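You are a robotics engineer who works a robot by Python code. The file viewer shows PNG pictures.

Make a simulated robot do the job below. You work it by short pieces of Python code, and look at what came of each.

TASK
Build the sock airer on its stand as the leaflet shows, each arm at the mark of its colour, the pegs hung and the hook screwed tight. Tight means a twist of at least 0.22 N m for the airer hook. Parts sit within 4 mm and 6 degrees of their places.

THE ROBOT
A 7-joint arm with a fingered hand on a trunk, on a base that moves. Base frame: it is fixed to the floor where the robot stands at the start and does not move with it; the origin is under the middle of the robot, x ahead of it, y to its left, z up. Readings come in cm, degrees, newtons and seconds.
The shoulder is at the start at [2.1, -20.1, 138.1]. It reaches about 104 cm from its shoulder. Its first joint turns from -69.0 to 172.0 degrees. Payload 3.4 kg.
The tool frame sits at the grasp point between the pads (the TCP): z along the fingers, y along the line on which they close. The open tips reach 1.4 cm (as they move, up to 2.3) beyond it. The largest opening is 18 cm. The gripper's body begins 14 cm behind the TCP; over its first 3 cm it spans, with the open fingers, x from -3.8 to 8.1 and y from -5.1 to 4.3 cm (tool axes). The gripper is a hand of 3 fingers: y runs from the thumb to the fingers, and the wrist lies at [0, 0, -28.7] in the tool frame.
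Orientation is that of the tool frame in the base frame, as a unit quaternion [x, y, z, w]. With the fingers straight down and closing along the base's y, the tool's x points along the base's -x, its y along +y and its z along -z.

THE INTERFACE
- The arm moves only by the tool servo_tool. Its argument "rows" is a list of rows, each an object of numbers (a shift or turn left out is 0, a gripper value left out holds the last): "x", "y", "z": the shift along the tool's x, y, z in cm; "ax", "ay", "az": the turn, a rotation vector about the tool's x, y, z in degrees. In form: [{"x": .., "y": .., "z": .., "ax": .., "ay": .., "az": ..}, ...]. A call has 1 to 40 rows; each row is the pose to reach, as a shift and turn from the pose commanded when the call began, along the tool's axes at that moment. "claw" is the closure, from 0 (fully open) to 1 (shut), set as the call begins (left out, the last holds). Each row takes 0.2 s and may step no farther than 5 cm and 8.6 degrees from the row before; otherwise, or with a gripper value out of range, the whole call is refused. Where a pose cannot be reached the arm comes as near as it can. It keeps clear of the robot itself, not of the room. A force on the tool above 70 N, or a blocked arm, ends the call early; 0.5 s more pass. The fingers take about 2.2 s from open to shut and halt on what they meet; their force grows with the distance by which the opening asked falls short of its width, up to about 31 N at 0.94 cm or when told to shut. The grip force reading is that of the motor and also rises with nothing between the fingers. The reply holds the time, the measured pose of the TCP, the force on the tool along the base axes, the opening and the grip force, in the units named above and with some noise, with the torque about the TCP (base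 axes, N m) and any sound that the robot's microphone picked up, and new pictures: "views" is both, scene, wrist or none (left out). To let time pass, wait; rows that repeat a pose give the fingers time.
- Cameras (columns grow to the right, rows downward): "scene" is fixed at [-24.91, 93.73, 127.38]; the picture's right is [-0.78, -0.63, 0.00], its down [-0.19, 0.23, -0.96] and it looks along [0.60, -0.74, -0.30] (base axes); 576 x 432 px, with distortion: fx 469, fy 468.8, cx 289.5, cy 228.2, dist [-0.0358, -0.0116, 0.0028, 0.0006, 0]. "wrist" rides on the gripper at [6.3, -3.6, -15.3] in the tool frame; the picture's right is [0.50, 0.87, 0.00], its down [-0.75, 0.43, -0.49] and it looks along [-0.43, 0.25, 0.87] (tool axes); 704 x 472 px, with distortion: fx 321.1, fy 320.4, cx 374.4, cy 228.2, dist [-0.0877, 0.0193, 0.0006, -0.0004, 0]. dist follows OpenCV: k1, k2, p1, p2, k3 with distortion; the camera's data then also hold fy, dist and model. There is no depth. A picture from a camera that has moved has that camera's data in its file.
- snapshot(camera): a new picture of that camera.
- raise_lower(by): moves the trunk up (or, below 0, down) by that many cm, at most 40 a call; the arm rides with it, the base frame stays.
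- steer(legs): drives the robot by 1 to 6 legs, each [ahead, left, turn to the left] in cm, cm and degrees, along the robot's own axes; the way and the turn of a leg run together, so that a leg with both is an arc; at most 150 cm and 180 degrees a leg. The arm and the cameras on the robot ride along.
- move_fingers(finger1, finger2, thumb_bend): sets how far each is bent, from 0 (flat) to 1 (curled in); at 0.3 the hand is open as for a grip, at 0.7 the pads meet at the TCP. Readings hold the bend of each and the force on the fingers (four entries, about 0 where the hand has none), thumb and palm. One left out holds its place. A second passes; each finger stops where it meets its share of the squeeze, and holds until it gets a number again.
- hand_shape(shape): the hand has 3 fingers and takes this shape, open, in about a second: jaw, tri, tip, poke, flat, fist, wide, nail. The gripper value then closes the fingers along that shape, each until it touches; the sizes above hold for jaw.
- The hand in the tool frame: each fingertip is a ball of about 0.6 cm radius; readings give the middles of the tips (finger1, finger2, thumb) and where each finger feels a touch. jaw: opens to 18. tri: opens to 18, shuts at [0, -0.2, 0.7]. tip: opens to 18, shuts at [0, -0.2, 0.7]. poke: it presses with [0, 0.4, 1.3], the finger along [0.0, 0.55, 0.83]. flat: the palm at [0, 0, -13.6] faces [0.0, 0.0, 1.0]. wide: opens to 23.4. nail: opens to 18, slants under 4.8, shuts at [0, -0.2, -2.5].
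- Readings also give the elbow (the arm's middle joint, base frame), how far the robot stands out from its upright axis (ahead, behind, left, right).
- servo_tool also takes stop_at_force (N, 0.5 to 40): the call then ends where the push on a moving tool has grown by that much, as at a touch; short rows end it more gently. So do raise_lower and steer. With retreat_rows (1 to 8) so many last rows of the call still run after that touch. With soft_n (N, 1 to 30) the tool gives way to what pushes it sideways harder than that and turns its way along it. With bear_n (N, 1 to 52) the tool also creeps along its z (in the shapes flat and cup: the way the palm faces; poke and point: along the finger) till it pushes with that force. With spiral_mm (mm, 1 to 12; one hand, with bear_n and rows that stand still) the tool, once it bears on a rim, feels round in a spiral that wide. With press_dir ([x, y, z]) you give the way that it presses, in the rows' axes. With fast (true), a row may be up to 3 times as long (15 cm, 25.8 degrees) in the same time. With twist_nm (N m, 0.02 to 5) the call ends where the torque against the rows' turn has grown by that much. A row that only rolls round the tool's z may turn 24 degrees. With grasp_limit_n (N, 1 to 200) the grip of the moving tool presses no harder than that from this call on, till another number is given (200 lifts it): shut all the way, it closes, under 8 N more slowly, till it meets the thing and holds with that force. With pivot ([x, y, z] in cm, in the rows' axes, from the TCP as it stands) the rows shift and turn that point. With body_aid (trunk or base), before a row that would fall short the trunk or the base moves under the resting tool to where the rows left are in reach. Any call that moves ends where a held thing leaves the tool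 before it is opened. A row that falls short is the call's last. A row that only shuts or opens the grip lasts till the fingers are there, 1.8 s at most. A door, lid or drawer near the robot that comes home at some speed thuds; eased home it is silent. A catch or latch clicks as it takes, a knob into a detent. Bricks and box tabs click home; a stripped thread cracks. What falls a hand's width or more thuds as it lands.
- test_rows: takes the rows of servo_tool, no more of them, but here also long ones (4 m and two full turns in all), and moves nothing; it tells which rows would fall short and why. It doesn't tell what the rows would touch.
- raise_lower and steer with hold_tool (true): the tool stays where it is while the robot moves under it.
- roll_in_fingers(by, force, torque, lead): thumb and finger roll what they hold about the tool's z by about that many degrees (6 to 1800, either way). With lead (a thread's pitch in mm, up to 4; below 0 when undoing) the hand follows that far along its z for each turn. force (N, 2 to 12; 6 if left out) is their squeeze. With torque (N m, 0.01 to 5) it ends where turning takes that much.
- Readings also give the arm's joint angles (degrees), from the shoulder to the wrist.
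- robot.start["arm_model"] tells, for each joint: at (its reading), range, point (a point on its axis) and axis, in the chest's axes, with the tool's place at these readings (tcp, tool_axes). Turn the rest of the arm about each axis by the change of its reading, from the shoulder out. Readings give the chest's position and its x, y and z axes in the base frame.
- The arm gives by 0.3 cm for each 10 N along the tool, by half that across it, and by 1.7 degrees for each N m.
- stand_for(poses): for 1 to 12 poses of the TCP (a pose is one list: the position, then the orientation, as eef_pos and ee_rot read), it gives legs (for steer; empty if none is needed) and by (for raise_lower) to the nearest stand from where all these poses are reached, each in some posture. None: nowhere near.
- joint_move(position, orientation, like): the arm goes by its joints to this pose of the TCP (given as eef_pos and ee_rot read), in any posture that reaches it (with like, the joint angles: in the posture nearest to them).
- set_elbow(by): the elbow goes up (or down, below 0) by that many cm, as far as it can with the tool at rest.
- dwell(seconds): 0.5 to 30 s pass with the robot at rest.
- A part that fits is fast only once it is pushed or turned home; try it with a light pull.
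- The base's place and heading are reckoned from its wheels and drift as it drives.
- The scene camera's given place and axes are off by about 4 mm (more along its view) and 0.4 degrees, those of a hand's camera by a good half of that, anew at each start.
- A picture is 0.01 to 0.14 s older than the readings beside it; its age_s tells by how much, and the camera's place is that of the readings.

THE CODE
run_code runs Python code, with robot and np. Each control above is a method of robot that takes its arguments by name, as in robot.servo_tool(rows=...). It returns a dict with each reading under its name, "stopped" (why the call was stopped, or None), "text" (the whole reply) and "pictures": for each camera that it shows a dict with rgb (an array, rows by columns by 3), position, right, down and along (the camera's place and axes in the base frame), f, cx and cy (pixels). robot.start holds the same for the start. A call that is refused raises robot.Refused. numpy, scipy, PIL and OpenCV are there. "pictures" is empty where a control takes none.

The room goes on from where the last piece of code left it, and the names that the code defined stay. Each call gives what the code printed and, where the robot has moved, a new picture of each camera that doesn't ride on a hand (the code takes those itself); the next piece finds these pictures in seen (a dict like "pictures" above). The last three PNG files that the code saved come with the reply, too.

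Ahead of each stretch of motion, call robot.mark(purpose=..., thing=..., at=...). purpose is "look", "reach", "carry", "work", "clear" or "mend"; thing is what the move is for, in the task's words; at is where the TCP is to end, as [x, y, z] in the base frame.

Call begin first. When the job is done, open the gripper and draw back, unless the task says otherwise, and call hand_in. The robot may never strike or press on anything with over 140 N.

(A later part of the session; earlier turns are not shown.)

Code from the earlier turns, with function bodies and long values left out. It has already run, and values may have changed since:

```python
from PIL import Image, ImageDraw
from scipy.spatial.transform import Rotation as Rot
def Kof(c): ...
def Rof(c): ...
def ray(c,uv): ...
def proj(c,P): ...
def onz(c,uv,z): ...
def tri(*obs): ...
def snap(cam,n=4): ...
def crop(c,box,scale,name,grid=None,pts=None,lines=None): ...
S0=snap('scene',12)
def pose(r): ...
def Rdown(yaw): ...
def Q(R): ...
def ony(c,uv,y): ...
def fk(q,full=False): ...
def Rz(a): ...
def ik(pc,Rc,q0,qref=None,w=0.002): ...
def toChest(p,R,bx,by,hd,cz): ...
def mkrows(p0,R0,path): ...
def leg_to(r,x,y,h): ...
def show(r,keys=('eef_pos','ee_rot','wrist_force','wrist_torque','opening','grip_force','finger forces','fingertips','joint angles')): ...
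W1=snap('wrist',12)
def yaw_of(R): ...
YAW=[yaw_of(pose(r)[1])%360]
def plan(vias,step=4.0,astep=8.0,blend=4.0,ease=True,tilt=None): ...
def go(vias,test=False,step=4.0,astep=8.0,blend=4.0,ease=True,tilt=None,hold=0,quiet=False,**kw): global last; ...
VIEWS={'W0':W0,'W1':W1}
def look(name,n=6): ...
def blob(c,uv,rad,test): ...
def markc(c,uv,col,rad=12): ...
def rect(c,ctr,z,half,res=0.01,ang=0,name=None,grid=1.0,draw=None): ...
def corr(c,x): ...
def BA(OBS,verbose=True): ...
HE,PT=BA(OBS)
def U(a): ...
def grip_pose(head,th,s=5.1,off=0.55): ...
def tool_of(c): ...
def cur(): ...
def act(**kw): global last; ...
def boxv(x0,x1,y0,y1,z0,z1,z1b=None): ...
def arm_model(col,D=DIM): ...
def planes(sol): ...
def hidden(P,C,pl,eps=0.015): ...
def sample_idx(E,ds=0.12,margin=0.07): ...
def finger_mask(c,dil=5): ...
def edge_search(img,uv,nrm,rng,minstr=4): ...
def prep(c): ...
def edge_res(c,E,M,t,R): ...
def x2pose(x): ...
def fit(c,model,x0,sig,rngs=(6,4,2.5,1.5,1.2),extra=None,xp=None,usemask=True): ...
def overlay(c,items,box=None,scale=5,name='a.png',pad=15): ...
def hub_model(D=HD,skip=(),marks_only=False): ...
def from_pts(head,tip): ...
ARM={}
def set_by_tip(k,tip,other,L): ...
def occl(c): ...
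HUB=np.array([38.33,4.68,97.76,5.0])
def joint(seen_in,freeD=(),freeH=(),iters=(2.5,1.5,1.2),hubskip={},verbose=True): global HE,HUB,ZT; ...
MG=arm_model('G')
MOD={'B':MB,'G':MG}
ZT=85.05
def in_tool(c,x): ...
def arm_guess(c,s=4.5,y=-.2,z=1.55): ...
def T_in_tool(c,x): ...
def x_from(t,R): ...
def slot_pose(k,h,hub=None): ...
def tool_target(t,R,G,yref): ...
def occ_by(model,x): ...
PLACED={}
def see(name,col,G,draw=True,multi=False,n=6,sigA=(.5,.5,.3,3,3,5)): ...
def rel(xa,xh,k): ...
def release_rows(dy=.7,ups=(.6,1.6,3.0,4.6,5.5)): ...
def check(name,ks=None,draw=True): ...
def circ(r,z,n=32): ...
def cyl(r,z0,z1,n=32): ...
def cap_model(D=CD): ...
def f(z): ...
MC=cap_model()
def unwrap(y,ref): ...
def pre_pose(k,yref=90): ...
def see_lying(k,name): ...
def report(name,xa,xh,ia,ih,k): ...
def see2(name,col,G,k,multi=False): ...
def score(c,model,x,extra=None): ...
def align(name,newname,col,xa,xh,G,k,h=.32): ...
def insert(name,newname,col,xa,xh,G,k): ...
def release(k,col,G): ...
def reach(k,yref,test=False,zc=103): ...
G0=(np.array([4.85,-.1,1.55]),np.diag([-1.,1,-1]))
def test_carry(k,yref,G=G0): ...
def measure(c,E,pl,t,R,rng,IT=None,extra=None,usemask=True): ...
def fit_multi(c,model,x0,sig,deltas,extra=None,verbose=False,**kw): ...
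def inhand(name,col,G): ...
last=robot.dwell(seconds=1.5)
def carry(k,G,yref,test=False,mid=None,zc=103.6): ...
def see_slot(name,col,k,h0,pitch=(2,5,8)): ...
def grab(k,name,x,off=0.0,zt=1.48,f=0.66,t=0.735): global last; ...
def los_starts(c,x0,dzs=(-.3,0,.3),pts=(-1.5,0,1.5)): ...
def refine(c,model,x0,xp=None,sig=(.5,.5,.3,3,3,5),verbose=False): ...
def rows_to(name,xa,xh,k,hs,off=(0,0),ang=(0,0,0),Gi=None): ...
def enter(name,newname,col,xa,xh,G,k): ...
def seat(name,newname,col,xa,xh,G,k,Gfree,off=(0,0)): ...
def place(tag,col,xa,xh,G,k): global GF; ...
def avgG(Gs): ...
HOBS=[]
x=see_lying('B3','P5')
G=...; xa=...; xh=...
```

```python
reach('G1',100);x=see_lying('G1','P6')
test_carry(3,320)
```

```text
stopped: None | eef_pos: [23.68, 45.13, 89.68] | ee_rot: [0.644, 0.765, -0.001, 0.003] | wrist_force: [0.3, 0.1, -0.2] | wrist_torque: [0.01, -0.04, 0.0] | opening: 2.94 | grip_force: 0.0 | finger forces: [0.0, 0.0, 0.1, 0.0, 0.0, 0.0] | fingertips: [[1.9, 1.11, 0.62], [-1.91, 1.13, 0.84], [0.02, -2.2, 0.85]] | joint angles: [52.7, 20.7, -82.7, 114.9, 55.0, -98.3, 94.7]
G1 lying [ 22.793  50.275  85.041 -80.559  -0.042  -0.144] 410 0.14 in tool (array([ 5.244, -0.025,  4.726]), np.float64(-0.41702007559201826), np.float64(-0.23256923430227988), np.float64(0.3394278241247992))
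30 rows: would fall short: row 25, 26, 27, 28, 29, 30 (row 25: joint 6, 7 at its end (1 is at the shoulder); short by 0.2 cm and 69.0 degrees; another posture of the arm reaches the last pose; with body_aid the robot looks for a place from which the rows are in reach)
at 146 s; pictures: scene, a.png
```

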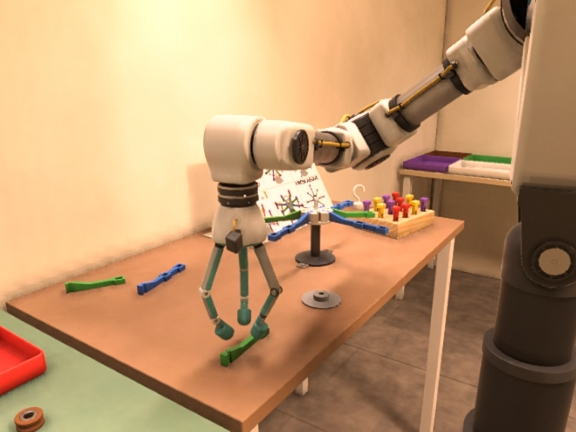

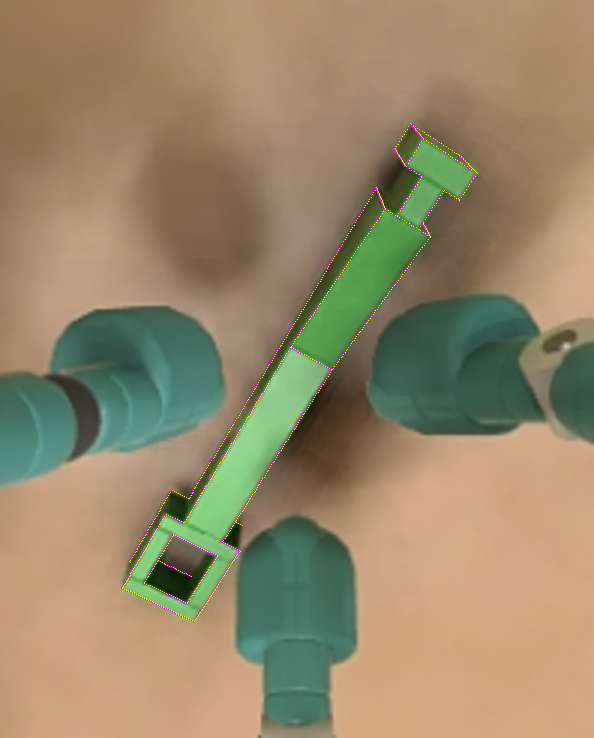

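```python
def mkrows(p0,R0,path):
    rows=[];prev=np.zeros(3)
    for p,R in path:
        d=R0.T@(np.array(p)-p0); rv=np.degrees(Rot.from_matrix(R0.T@R).as_rotvec());a=np.linalg.norm(rv)
        if a>1e-6:
            cands=[rv*(1+360*m/a) for m in(-1,0,1)];rv=min(cands,key=lambda v:np.linalg.norm(v-prev))
        prev=rv
        rows.append(dict(x=float(d[0]),y=float(d[1]),z=float(d[2]),ax=float(rv[0]),ay=float(rv[1]),az=float(rv[2])))
    return rows
test_carry(3,320)
p,R,y=cur()
for ye in(300,310,320,328): 
    pt,yt,tl=tool_target(*slot_pose(3,1.2),G0,320);print(ye,end=' ');go([(p[0],p[1],103,y),(pt[0],pt[1],103,ye),(pt[0],pt[1],97,ye)],test=True,step=4.8,astep=8.5,ease=False)
```

```text
30 rows: every row is in reach
300 27 rows: every row is in reach
310 28 rows: every row is in reach
320 29 rows: every row is in reach
328 30 rows: every row is in reach
at 146 s; pictures: scene
```

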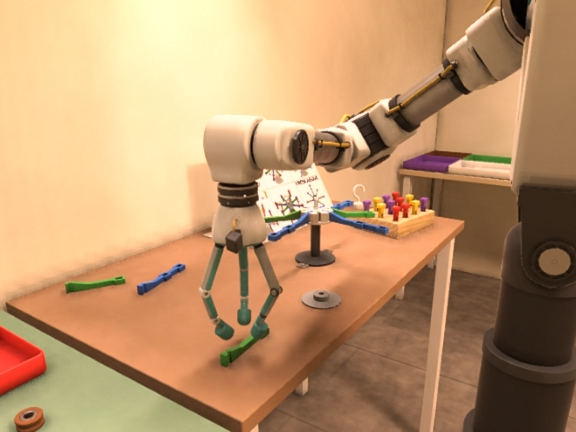

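```python
G=grab('G1','P6',x,off=-.05,f=0.658,t=0.738)
carry(3,G,320,test=True,mid=.5)
```

```text
stopped: None | eef_pos: [23.83, 45.55, 86.56] | ee_rot: [0.647, 0.762, 0.0, -0.003] | wrist_force: [0.0, 0.3, 0.4] | wrist_torque: [-0.01, -0.02, 0.02] | opening: 2.94 | grip_force: 0.0 | finger forces: [0.0, 0.4, 0.0, 0.1, 0.0, 0.0] | fingertips: [[1.9, 1.11, 0.62], [-1.91, 1.13, 0.84], [0.02, -2.2, 0.85]] | joint angles: [51.1, 20.3, -84.7, 111.3, 52.8, -94.4, 93.5]
before closing [ 4.822 -0.174  1.59   0.133  0.452  0.061] 435 0.14
stopped: None | eef_pos: [23.6, 45.61, 86.51] | ee_rot: [0.647, 0.762, 0.001, -0.002] | wrist_force: [1.5, -0.5, 2.3] | wrist_torque: [-0.04, -0.05, 0.01] | opening: 2.95 | grip_force: 0.0 | finger forces: [0.0, 1.9, 0.1, 0.0, 0.0, 0.0] | fingertips: [[1.9, 1.11, 0.62], [-1.81, 1.22, 0.82], [0.02, -2.2, 0.85]] | joint angles: [50.9, 20.4, -84.8, 111.6, 52.5, -94.5, 93.8]
stopped: None | eef_pos: [23.55, 45.6, 86.5] | ee_rot: [0.647, 0.762, 0.0, -0.003] | wrist_force: [0.1, -0.4, 2.2] | wrist_torque: [0.0, 0.03, -0.01] | opening: 0.92 | grip_force: 9.6 | finger forces: [5.3, 4.6, 0.0, 0.0, 10.3, 0.1] | fingertips: [[1.64, 0.86, 0.68], [-1.4, 0.89, 0.78], [-0.01, -0.88, 0.74]] | joint angles: [50.9, 20.4, -84.8, 111.6, 52.6, -94.5, 93.8]
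[[1.57, 0.36, 0.68], [-1.32, 0.55, 0.68], [-0.03, -0.47, 0.85]] [0.65, 0.65, 0.69]
held [ 4.908 -0.044  1.555  0.943  0.588 -1.067] 373 0.14
[ 32.356   9.775 100.435] 318.8556796965425 [ 1.076  0.57  -0.005]
31 rows: every row is in reach
at 151 s; pictures: scene, b.png
```

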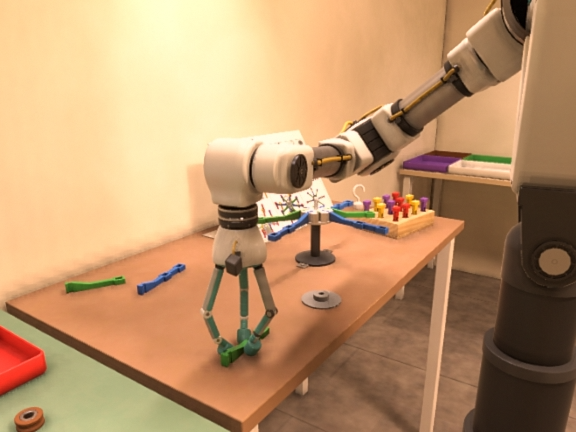

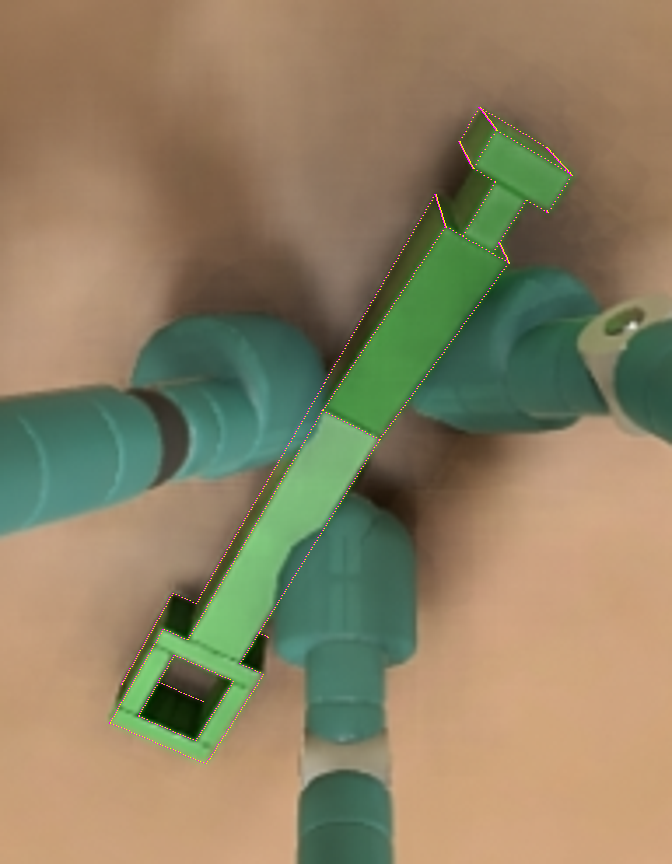

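```python
GP=G
def see2(name,col,G,k,multi=False):
    if col=='G':
        xa,xh,ia,ih=see(name,col,G,multi=multi,draw=False)
        c=prep(corr(VIEWS[name],HE));p,R=tool_of(VIEWS[name]);g=T_in_tool(VIEWS[name],xa)
        # depth of the short green arm is weak in the picture: lean on the height measured at the pick
        zp=xa.copy();zp[2]+=g[0][2]-GP[0][2];zp[4]=x_from(p,R@GP[1])[4]
        xa,ia=fit(c,MG,xa,(.5,.5,.04,3,.4,5),xp=zp,rngs=(2,1.5,1.2,1.2))
        u,v=proj(c,xa[:3]);overlay(c,[(MG,xa),(hub_model(skip=tuple(PLACED)),xh)],box=(u-110,max(0,v-110),u+90,v+70),scale=6)
    else: xa,xh,ia,ih=see(name,col,G,multi=multi)
    report(name,xa,xh,ia,ih,k);HOBS.append((name,xh));return xa,xh,T_in_tool(VIEWS[name],xa)
carry(3,G,320,mid=.5)
xa,xh,G=see2('J6a','G',G,3,True)
```

```text
[ 32.356   9.775 100.435] 318.8556796965425 [ 1.076  0.57  -0.005]
stopped: None | eef_pos: [32.21, 9.75, 100.67] | ee_rot: [0.936, -0.353, 0.01, -0.008] | wrist_force: [-0.2, -0.4, -0.4] | wrist_torque: [0.04, 0.01, -0.04] | opening: 0.87 | grip_force: 9.6 | finger forces: [4.8, 4.8, 0.1, 0.0, 9.5, 0.1] | fingertips: [[1.68, 0.73, 0.72], [-1.35, 0.98, 0.57], [-0.03, -1.04, 0.81]] | joint angles: [69.1, 76.4, -83.1, 135.3, 75.4, -83.6, -154.1]
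J6a hub [38.41   4.523 97.772  4.903] fit 305 0.27 311 0.15 | rel [-0.008 -0.322  1.468  2.944 -0.52   4.77 ] | tool [ 4.944 -0.355  1.545  4.074  1.435 -5.781]
at 157 s; pictures: scene, a.png
```

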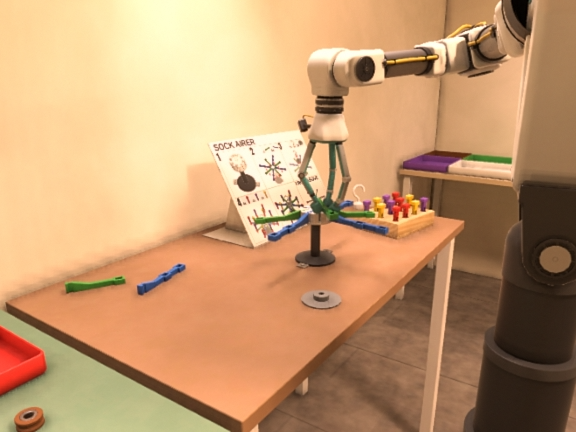

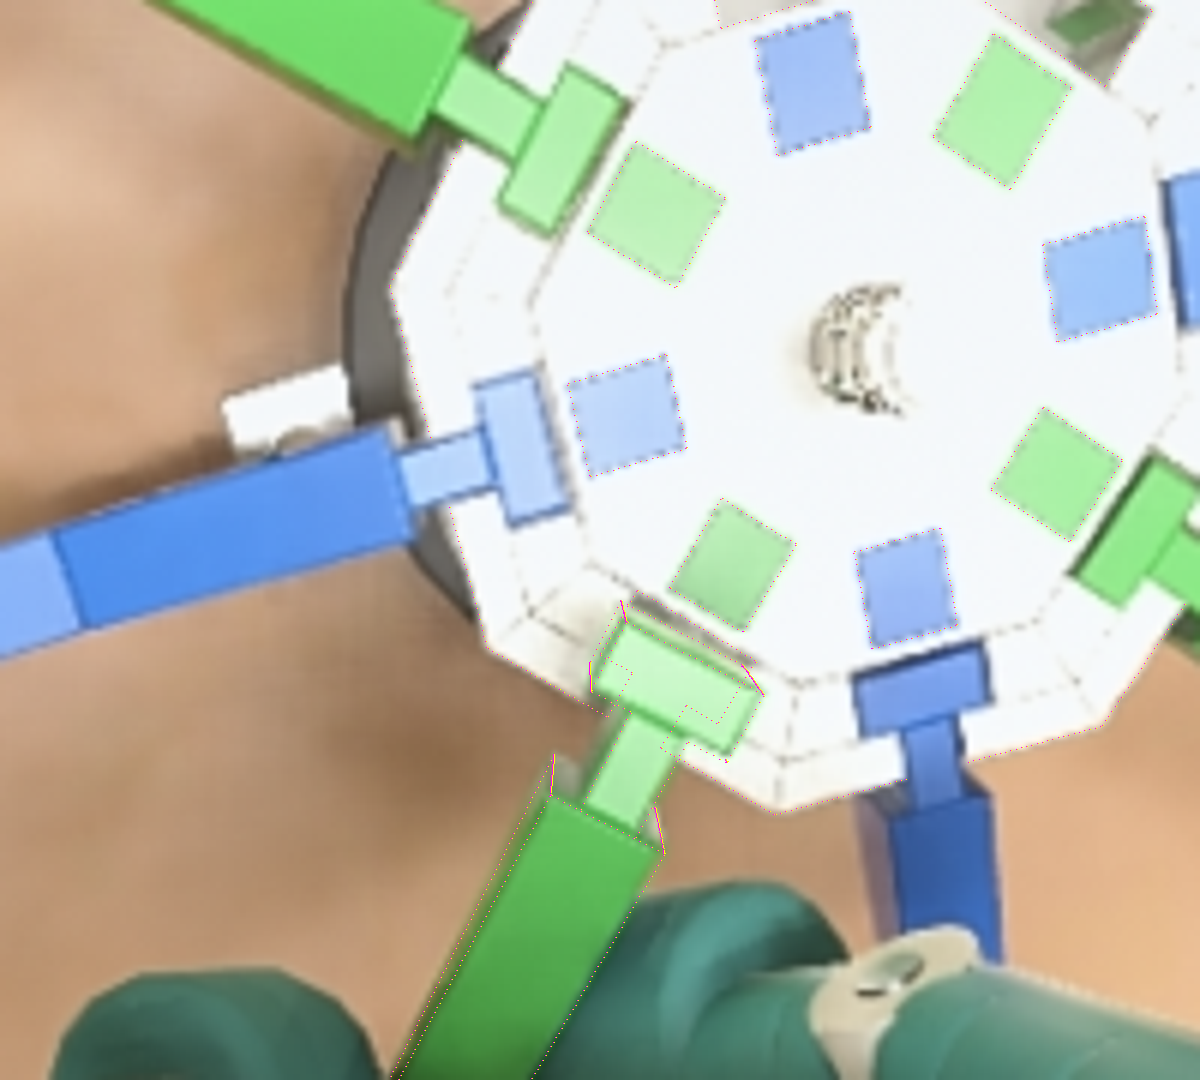

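```python
xa,xh,G,n=place('J6','G',xa,xh,G,3)
```

```text
J6b hub [38.357  4.647 97.712  4.858] fit 285 0.19 260 0.15 | rel [-0.074  0.037  0.186  0.251 -0.427  0.339] | tool [ 5.006 -0.406  1.503  4.285  1.651 -6.217]
J6c hub [38.442  4.671 97.771  4.869] fit 276 0.22 263 0.14 | rel [ 0.057  0.02   0.191  0.213  0.098 -0.136] | tool [ 4.986 -0.398  1.519  4.265  1.599 -6.176]
stopped: None | eef_pos: [32.1, 9.74, 98.6] | ee_rot: [0.923, -0.381, 0.03, -0.047] | wrist_force: [-0.3, 0.2, -0.3] | wrist_torque: [0.01, -0.01, 0.0] | opening: 0.87 | grip_force: 9.7 | finger forces: [4.8, 4.9, 0.0, 0.1, 9.4, 0.1] | fingertips: [[1.68, 0.73, 0.72], [-1.35, 0.98, 0.57], [-0.03, -1.04, 0.81]] | joint angles: [64.8, 79.9, -84.7, 137.3, 68.0, -75.3, -150.3]
J6d hub [38.345  4.71  97.816  4.874] fit 282 0.2 252 0.15 | rel [-0.046 -0.038 -0.547 -0.462  0.241 -0.014] | tool [ 4.96  -0.374  1.531  4.148  1.331 -6.276]
stopped: None | eef_pos: [32.15, 9.67, 96.7] | ee_rot: [0.925, -0.377, 0.03, -0.047] | wrist_force: [-0.9, 0.1, 1.3] | wrist_torque: [-0.05, -0.06, -0.02] | opening: 0.82 | grip_force: 10.1 | finger forces: [6.0, 4.2, 0.0, 0.1, 9.9, 0.1] | fingertips: [[1.68, 0.73, 0.72], [-1.35, 0.98, 0.57], [-0.03, -1.04, 0.81]] | joint angles: [62.9, 79.4, -85.8, 136.2, 65.5, -73.3, -150.7]
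J6e hub [38.399  4.642 97.666  4.924] fit 293 0.21 242 0.15 | rel [-0.075 -0.015 -2.359  0.037  1.22  -0.134] | tool [ 4.982 -0.375  1.555  4.279  0.385 -6.132]
at 163 s; pictures: scene, a.png
```

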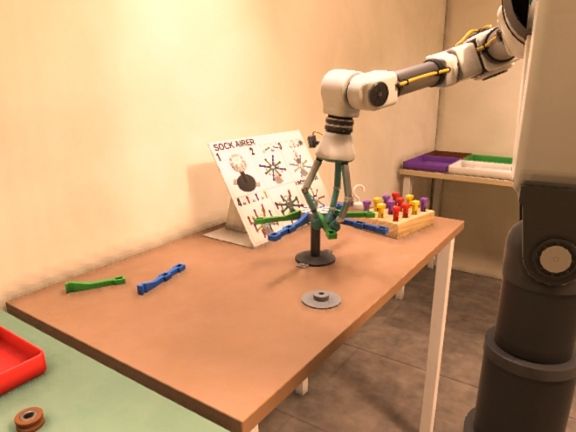

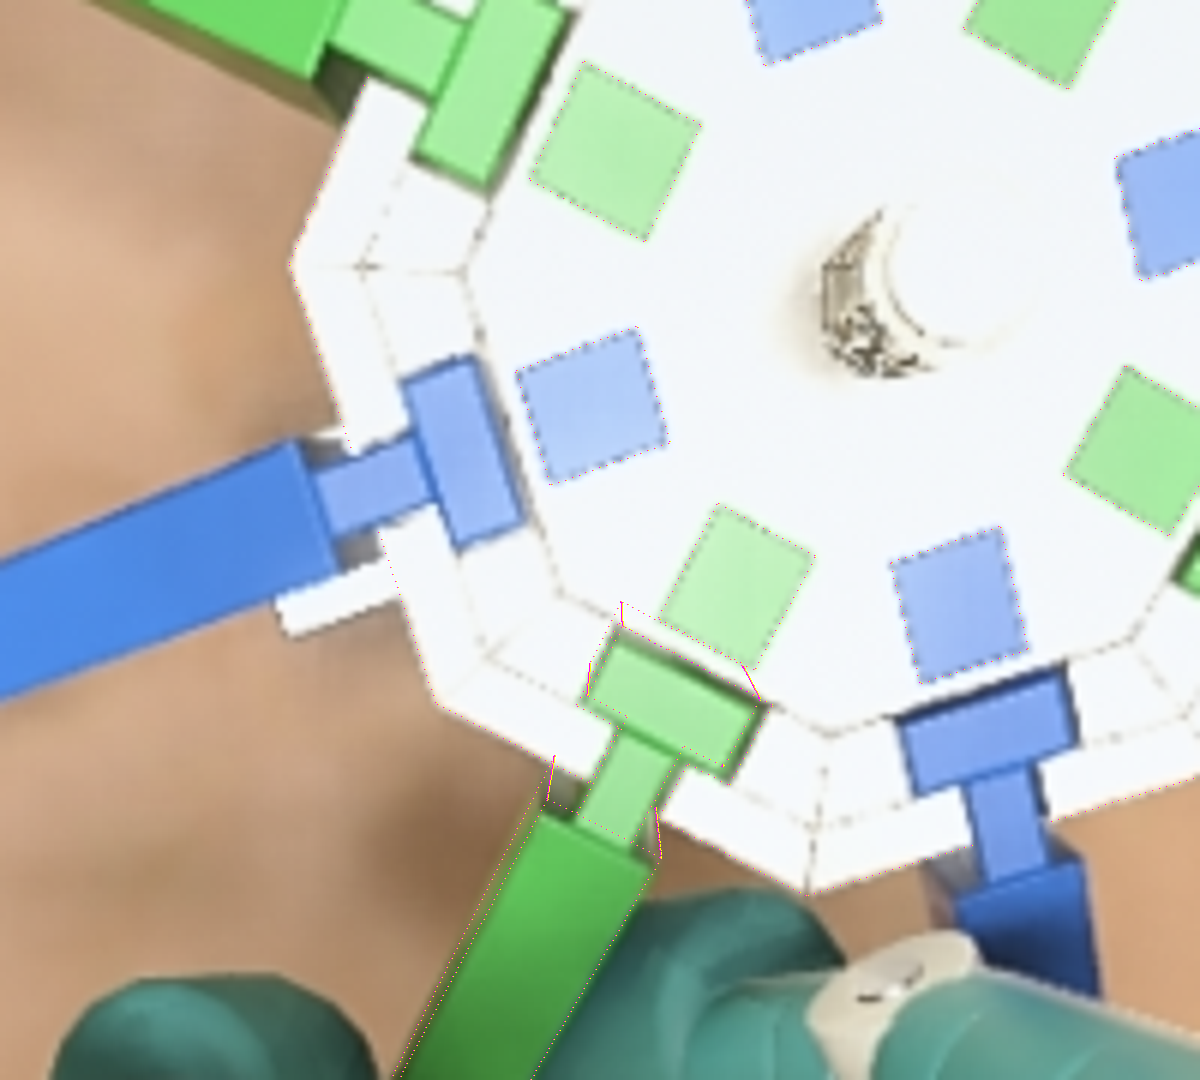

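```python
def release(k,col,G):
    dy=float(np.clip((G[0]+G[1]@[G[0][0],0,.7])[1]+.55,0.2,.9));out=.5 if col=='G' else .05
    p,R,y=cur();d=U(y-90)*dy-U(y)*out
    path=[(p,R),(p+d*.5+[0,0,.1],R),(p+d+[0,0,.35],R)]+[(p+d+[0,0,u],R) for u in(1.0,2.1,3.4,4.6)]
    robot.mark(purpose='clear',thing='arm seated in its slot',at=path[-1][0].tolist())
    act(rows=mkrows(p,R,path),claw=0.83,stop_at_force=6);PLACED[k]=col
release(3,'G',G);check('C6',[3])
reach('B4',108,test=True)
```

```text
stopped: None | eef_pos: [31.31, 9.71, 101.06] | ee_rot: [0.925, -0.377, 0.03, -0.047] | wrist_force: [-0.2, -0.4, -0.5] | wrist_torque: [0.01, -0.01, 0.01] | opening: 3.16 | grip_force: 0.0 | finger forces: [0.0, 0.0, 0.0, 0.1, 0.0, 0.0] | fingertips: [[1.86, 1.12, 0.72], [-1.88, 1.06, 0.73], [0.03, -2.21, 0.72]] | joint angles: [66.1, 81.4, -82.0, 140.0, 71.3, -77.9, -150.5]
hub [38.503  4.572 97.862  4.76   0.013 -0.01 ] 252 0.14
3 rel [-0.024  0.007 -2.289 -0.131  2.237 -0.695] 300 0.15
29 rows: every row is in reach
at 165 s; pictures: scene, a.png
```

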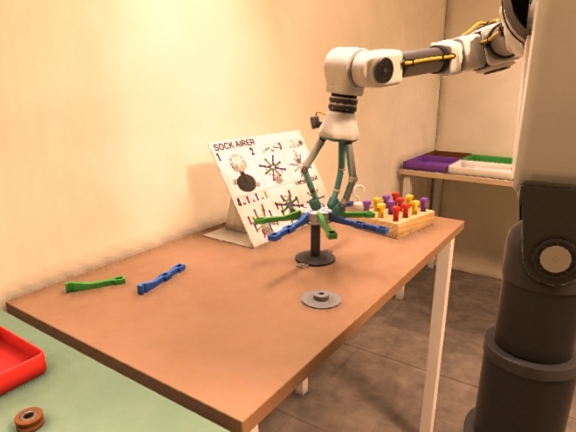

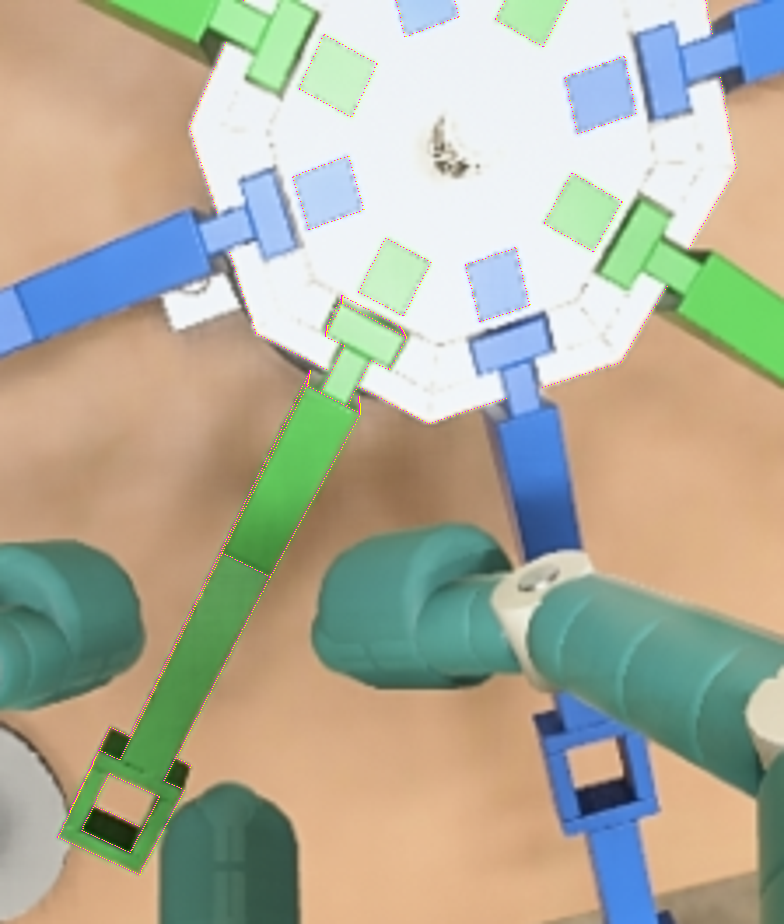

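```python
crop(VIEWS['P2'],(0,0,420,330),3.5,'a.png',grid=20)
crop(VIEWS['P2c'],(0,0,420,330),3.5,'b.png',grid=20)
crop(W1,(500,0,704,330),4,'c.png',grid=20)
```

```text
at 165 s; pictures: a.png, b.png, c.png
```

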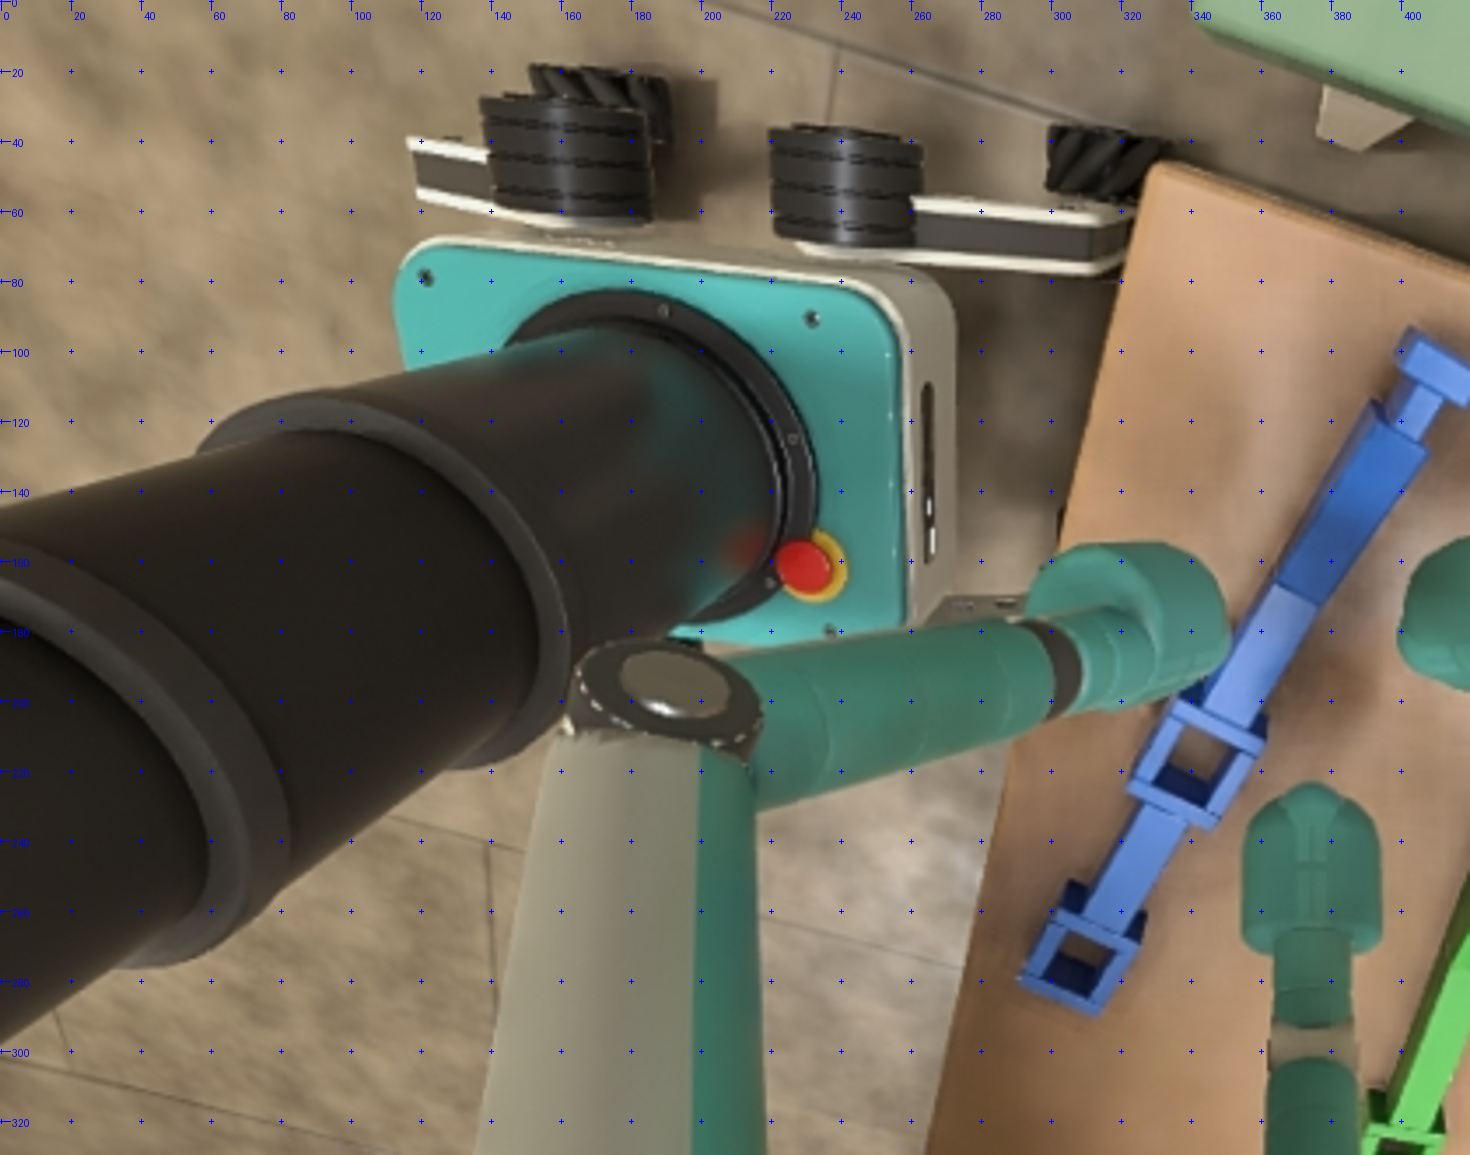

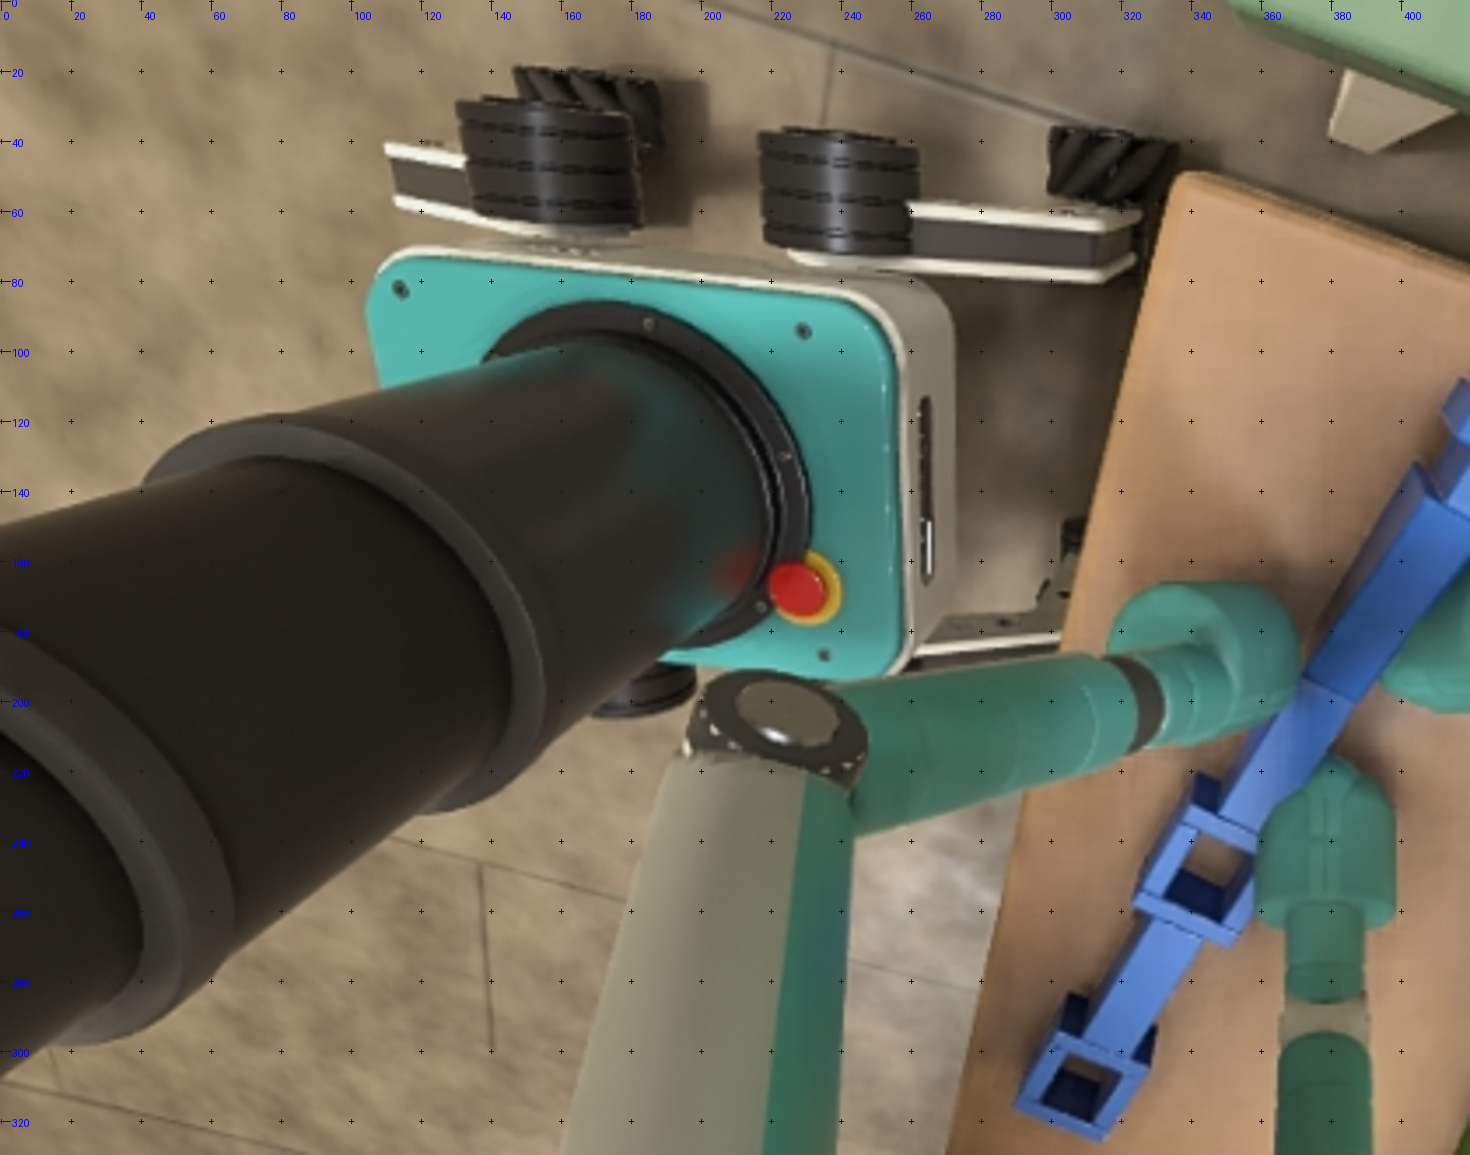

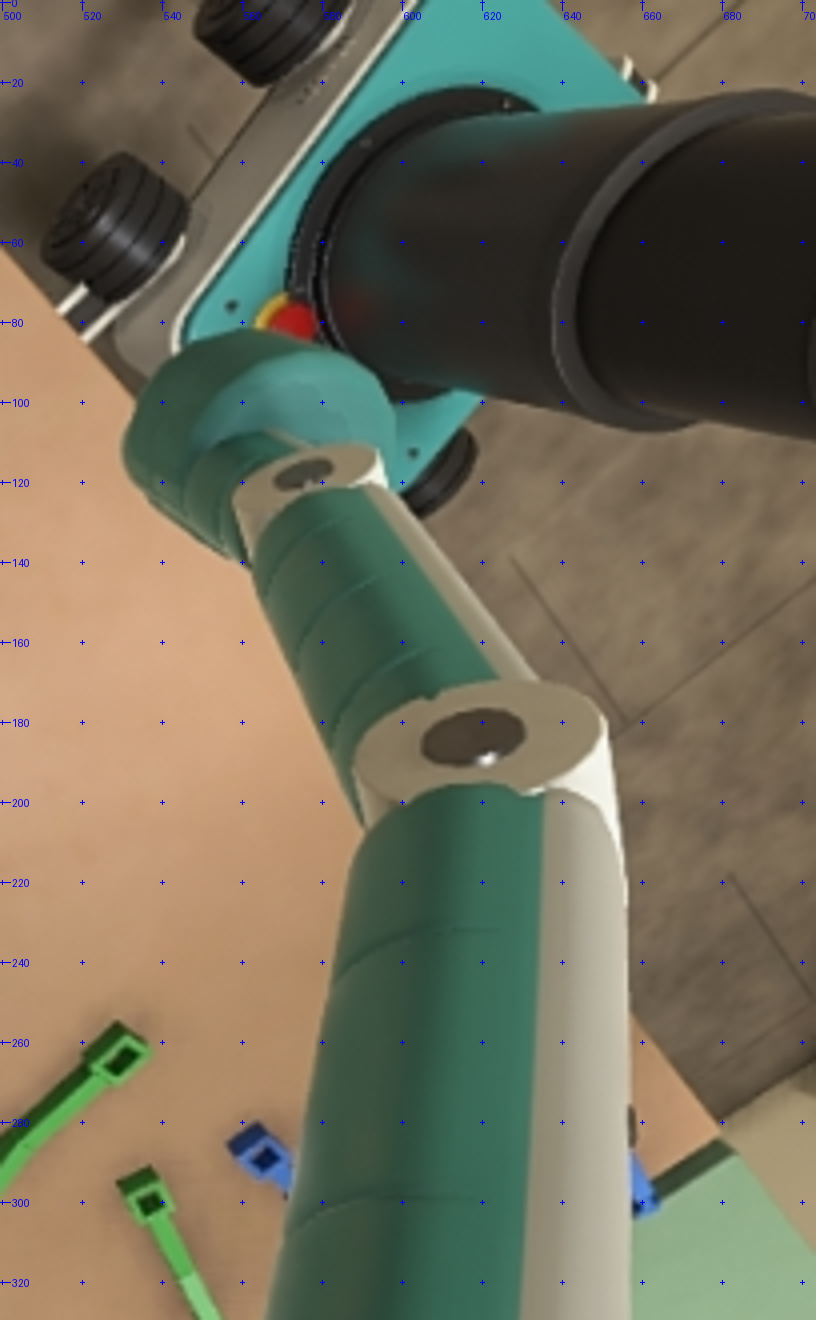

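```python
c=corr(VIEWS['P2c'],HE);bx,by,bh=last['robot x, y, heading'];print(bx,by,bh)
toR=lambda P:(Rz(bh).T@(P-[bx,by,0]))
for nm,uv,z in[('FLwheel',(336,41),5),('FLwheel rear',(300,36),5),('RLwheel',(146,19),5),('knee',(323,62),25),('knee',(323,62),20),('rear knee',(110,41),25),('green leg',(391,43),0),('green leg',(379,38),0),('green edge',(350,3),82),('green edge',(420,31),82),('corner',(337,49),85)]:
    P=onz(c,uv,z);print(nm,P,toR(P))
C1=corr(W1,HE);print(onz(C1,(679,285),82),onz(C1,(703,312),82))
# table leg from scene, relative to the table corner seen in the same picture
print(onz(S0,(243,422),85),onz(S0,(257.5,424),82),onz(S0,(249,431),82))
print(onz(S0,(464,220.5),85),[onz(S0,uv,82.5) for uv in[(454,238),(444,247)]])
```

```text
-15.53 30.17 15.3
FLwheel [ 3.299 56.844  5.   ] [25.2   20.761  5.   ]
FLwheel rear [-6.007 54.365  5.   ] [15.57  20.825  5.   ]
RLwheel [-46.119  43.406   5.   ] [-26.013  20.839   5.   ]
knee [ 4.271 52.147 25.   ] [24.898 15.974 25.   ]
knee [ 3.655 51.76  20.   ] [24.202 15.762 20.   ]
rear knee [-41.09   39.233  25.   ] [-22.263  15.486  25.   ]
green leg [17.185 62.299  0.   ] [40.034 22.357  0.   ]
green leg [13.581 62.143  0.   ] [36.516 23.158  0.   ]
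green edge [11.649 59.842 82.   ] [34.046 21.448 82.   ]
green edge [15.619 60.093 82.   ] [37.941 20.643 82.   ]
corner [12.088 57.583 85.   ] [33.872 19.154 85.   ]
[11.184 62.716 82.   ] [ 9.513 76.26  82.   ]
[12.014 58.085 85.   ] [12.777 54.568 82.   ] [12.729 56.327 82.   ]
[ 23.059 -54.732  85.   ] [array([ 21.512, -42.462,  82.5  ]), array([ 20.717, -32.525,  82.5  ])]
at 165 s; pictures: none, as the robot has not moved
```

```python
L=leg_to(last,-11.5,32,40);print(L)
robot.mark(purpose='reach',thing='last blue arm (base turn brings the far arms into reach)',at=[39.6,32.9,101])
last=robot.steer(legs=[L]);show(last);print(last['robot x, y, heading'],last['elbow'])
YAW[0]+=25;print(cur())
c=corr(look('N1'),HE);Image.fromarray(c['rgb']).resize((1408,944),Image.BICUBIC).save('a.png')
reach('B4',108,test=True)
```

```text
[4.453421449361639, -0.25112697497442626, 24.7]
stopped: None | eef_pos: [39.71, 32.51, 101.04] | ee_rot: [0.983, -0.176, 0.022, -0.05] | wrist_force: [0.7, 0.1, -1.6] | wrist_torque: [0.01, 0.0, 0.01] | opening: 3.14 | grip_force: 0.0 | finger forces: [0.0, 0.1, 0.1, 0.0, 0.1, 0.0] | fingertips: [[1.86, 1.12, 0.72], [-1.88, 1.06, 0.73], [0.03, -2.21, 0.72]] | joint angles: [66.2, 81.2, -82.0, 140.0, 71.1, -78.4, -150.3]
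[-11.32, 31.81, 39.1] [33.03, -6.01, 134.81]
(array([ 39.628,  32.407, 101.09 ]), array([[ 0.937, -0.346,  0.058],
       [-0.35 , -0.932,  0.09 ],
       [ 0.023, -0.105, -0.994]]), np.float64(339.5188701810179))
32 rows: every row is in reach
at 167 s; pictures: scene, a.png
```

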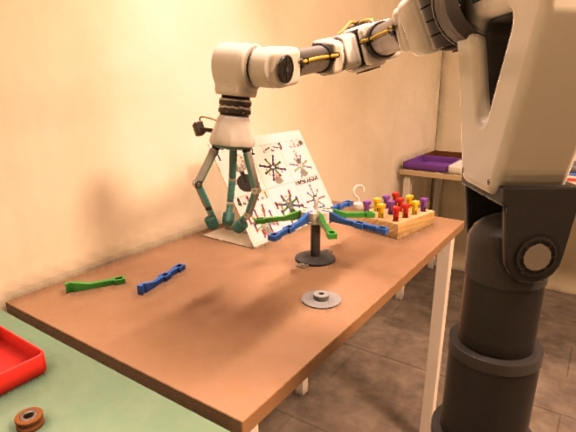

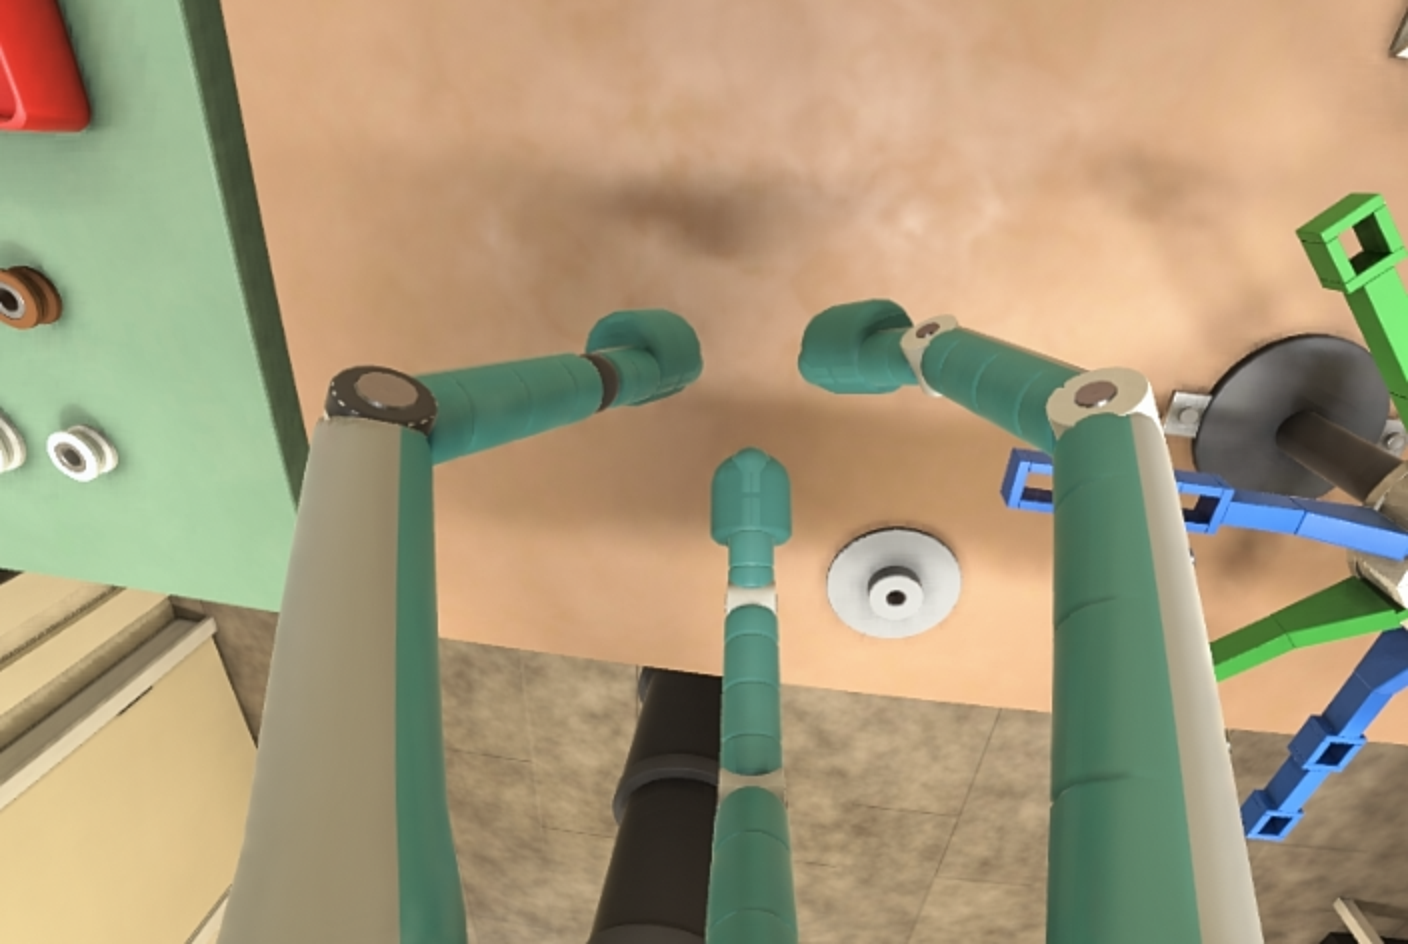

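```python
c=prep(corr(VIEWS['N1'],HE))
GRID=[(a,b,0,0) for a in(-.5,0,.5) for b in(-.5,0,.5)]
xc,inf=fit_multi(c,MC,[24.12,22.38,ZT,0,0,0],[1,1,.1,.01,.2,.2],GRID);print('cap',xc,inf['n'],inf['med']);items=[(MC,xc)]
for k in(1,2,4):
    x0=x_from(*slot_pose(k,-2.24));x0[4]=2.3
    x1,inf=fit_multi(c,MOD[PLACED[k]],x0,[1,1,.05,1,.3,.3],GRID);print(k,x1-x0,inf['n'],inf['med']);items.append((MOD[PLACED[k]],x1))
overlay(c,items,scale=3)
```

```text
cap [23.961 22.264 84.973 -0.    -0.009 -0.051] 306 0.14
1 [-0.164 -0.19   0.005  0.124  0.081  0.262] 209 0.08
2 [-0.181 -0.129  0.072 -0.181  0.169 -0.084] 354 0.18
4 [-0.197 -0.19   0.001 -0.258 -0.021  0.413] 427 0.15
at 167 s; pictures: a.png
```

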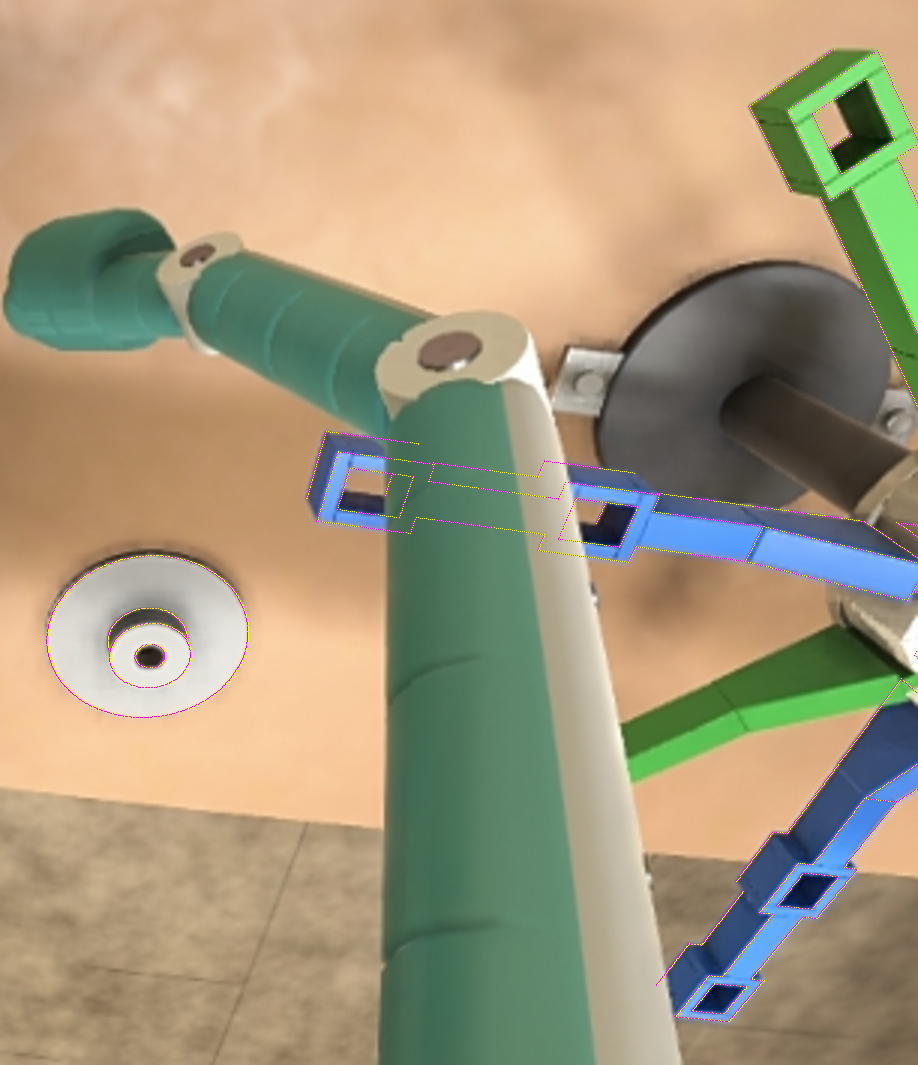

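```python
sh=np.array([-.18,-.16]);HUB[:2]+=sh;CAP=xc[:2].copy();HOBS=[]
for k in('B4','G4'): ARM[k][:2]+=sh
g,yw=pre_pose('B4',108);robot.mark(purpose='reach',thing='last blue arm',at=[g[0],g[1],86.6])
go([(g[0],g[1],93.5,yw),(g[0],g[1],89.8,yw)],blend=2,astep=8.3)
x=see_lying('B4','P7')
```

```text
stopped: None | eef_pos: [56.39, 38.92, 89.69] | ee_rot: [0.59, 0.807, 0.001, -0.001] | wrist_force: [-0.2, 0.0, -0.1] | wrist_torque: [-0.02, -0.02, -0.01] | opening: 3.14 | grip_force: 0.1 | finger forces: [0.1, 0.0, 0.0, 0.0, 0.1, 0.0] | fingertips: [[1.86, 1.12, 0.72], [-1.88, 1.06, 0.73], [0.03, -2.21, 0.72]] | joint angles: [57.0, 55.6, -72.4, 93.6, 70.9, -80.9, 58.1]
B4 lying [ 54.693  43.283  85.06  -72.463  -0.136  -0.061] 528 0.12 in tool (array([ 4.809, -0.383,  4.871]), np.float64(-0.1111554834168847), np.float64(0.22693107832338083), np.float64(0.12049953090039998))
at 174 s; pictures: scene, a.png
```

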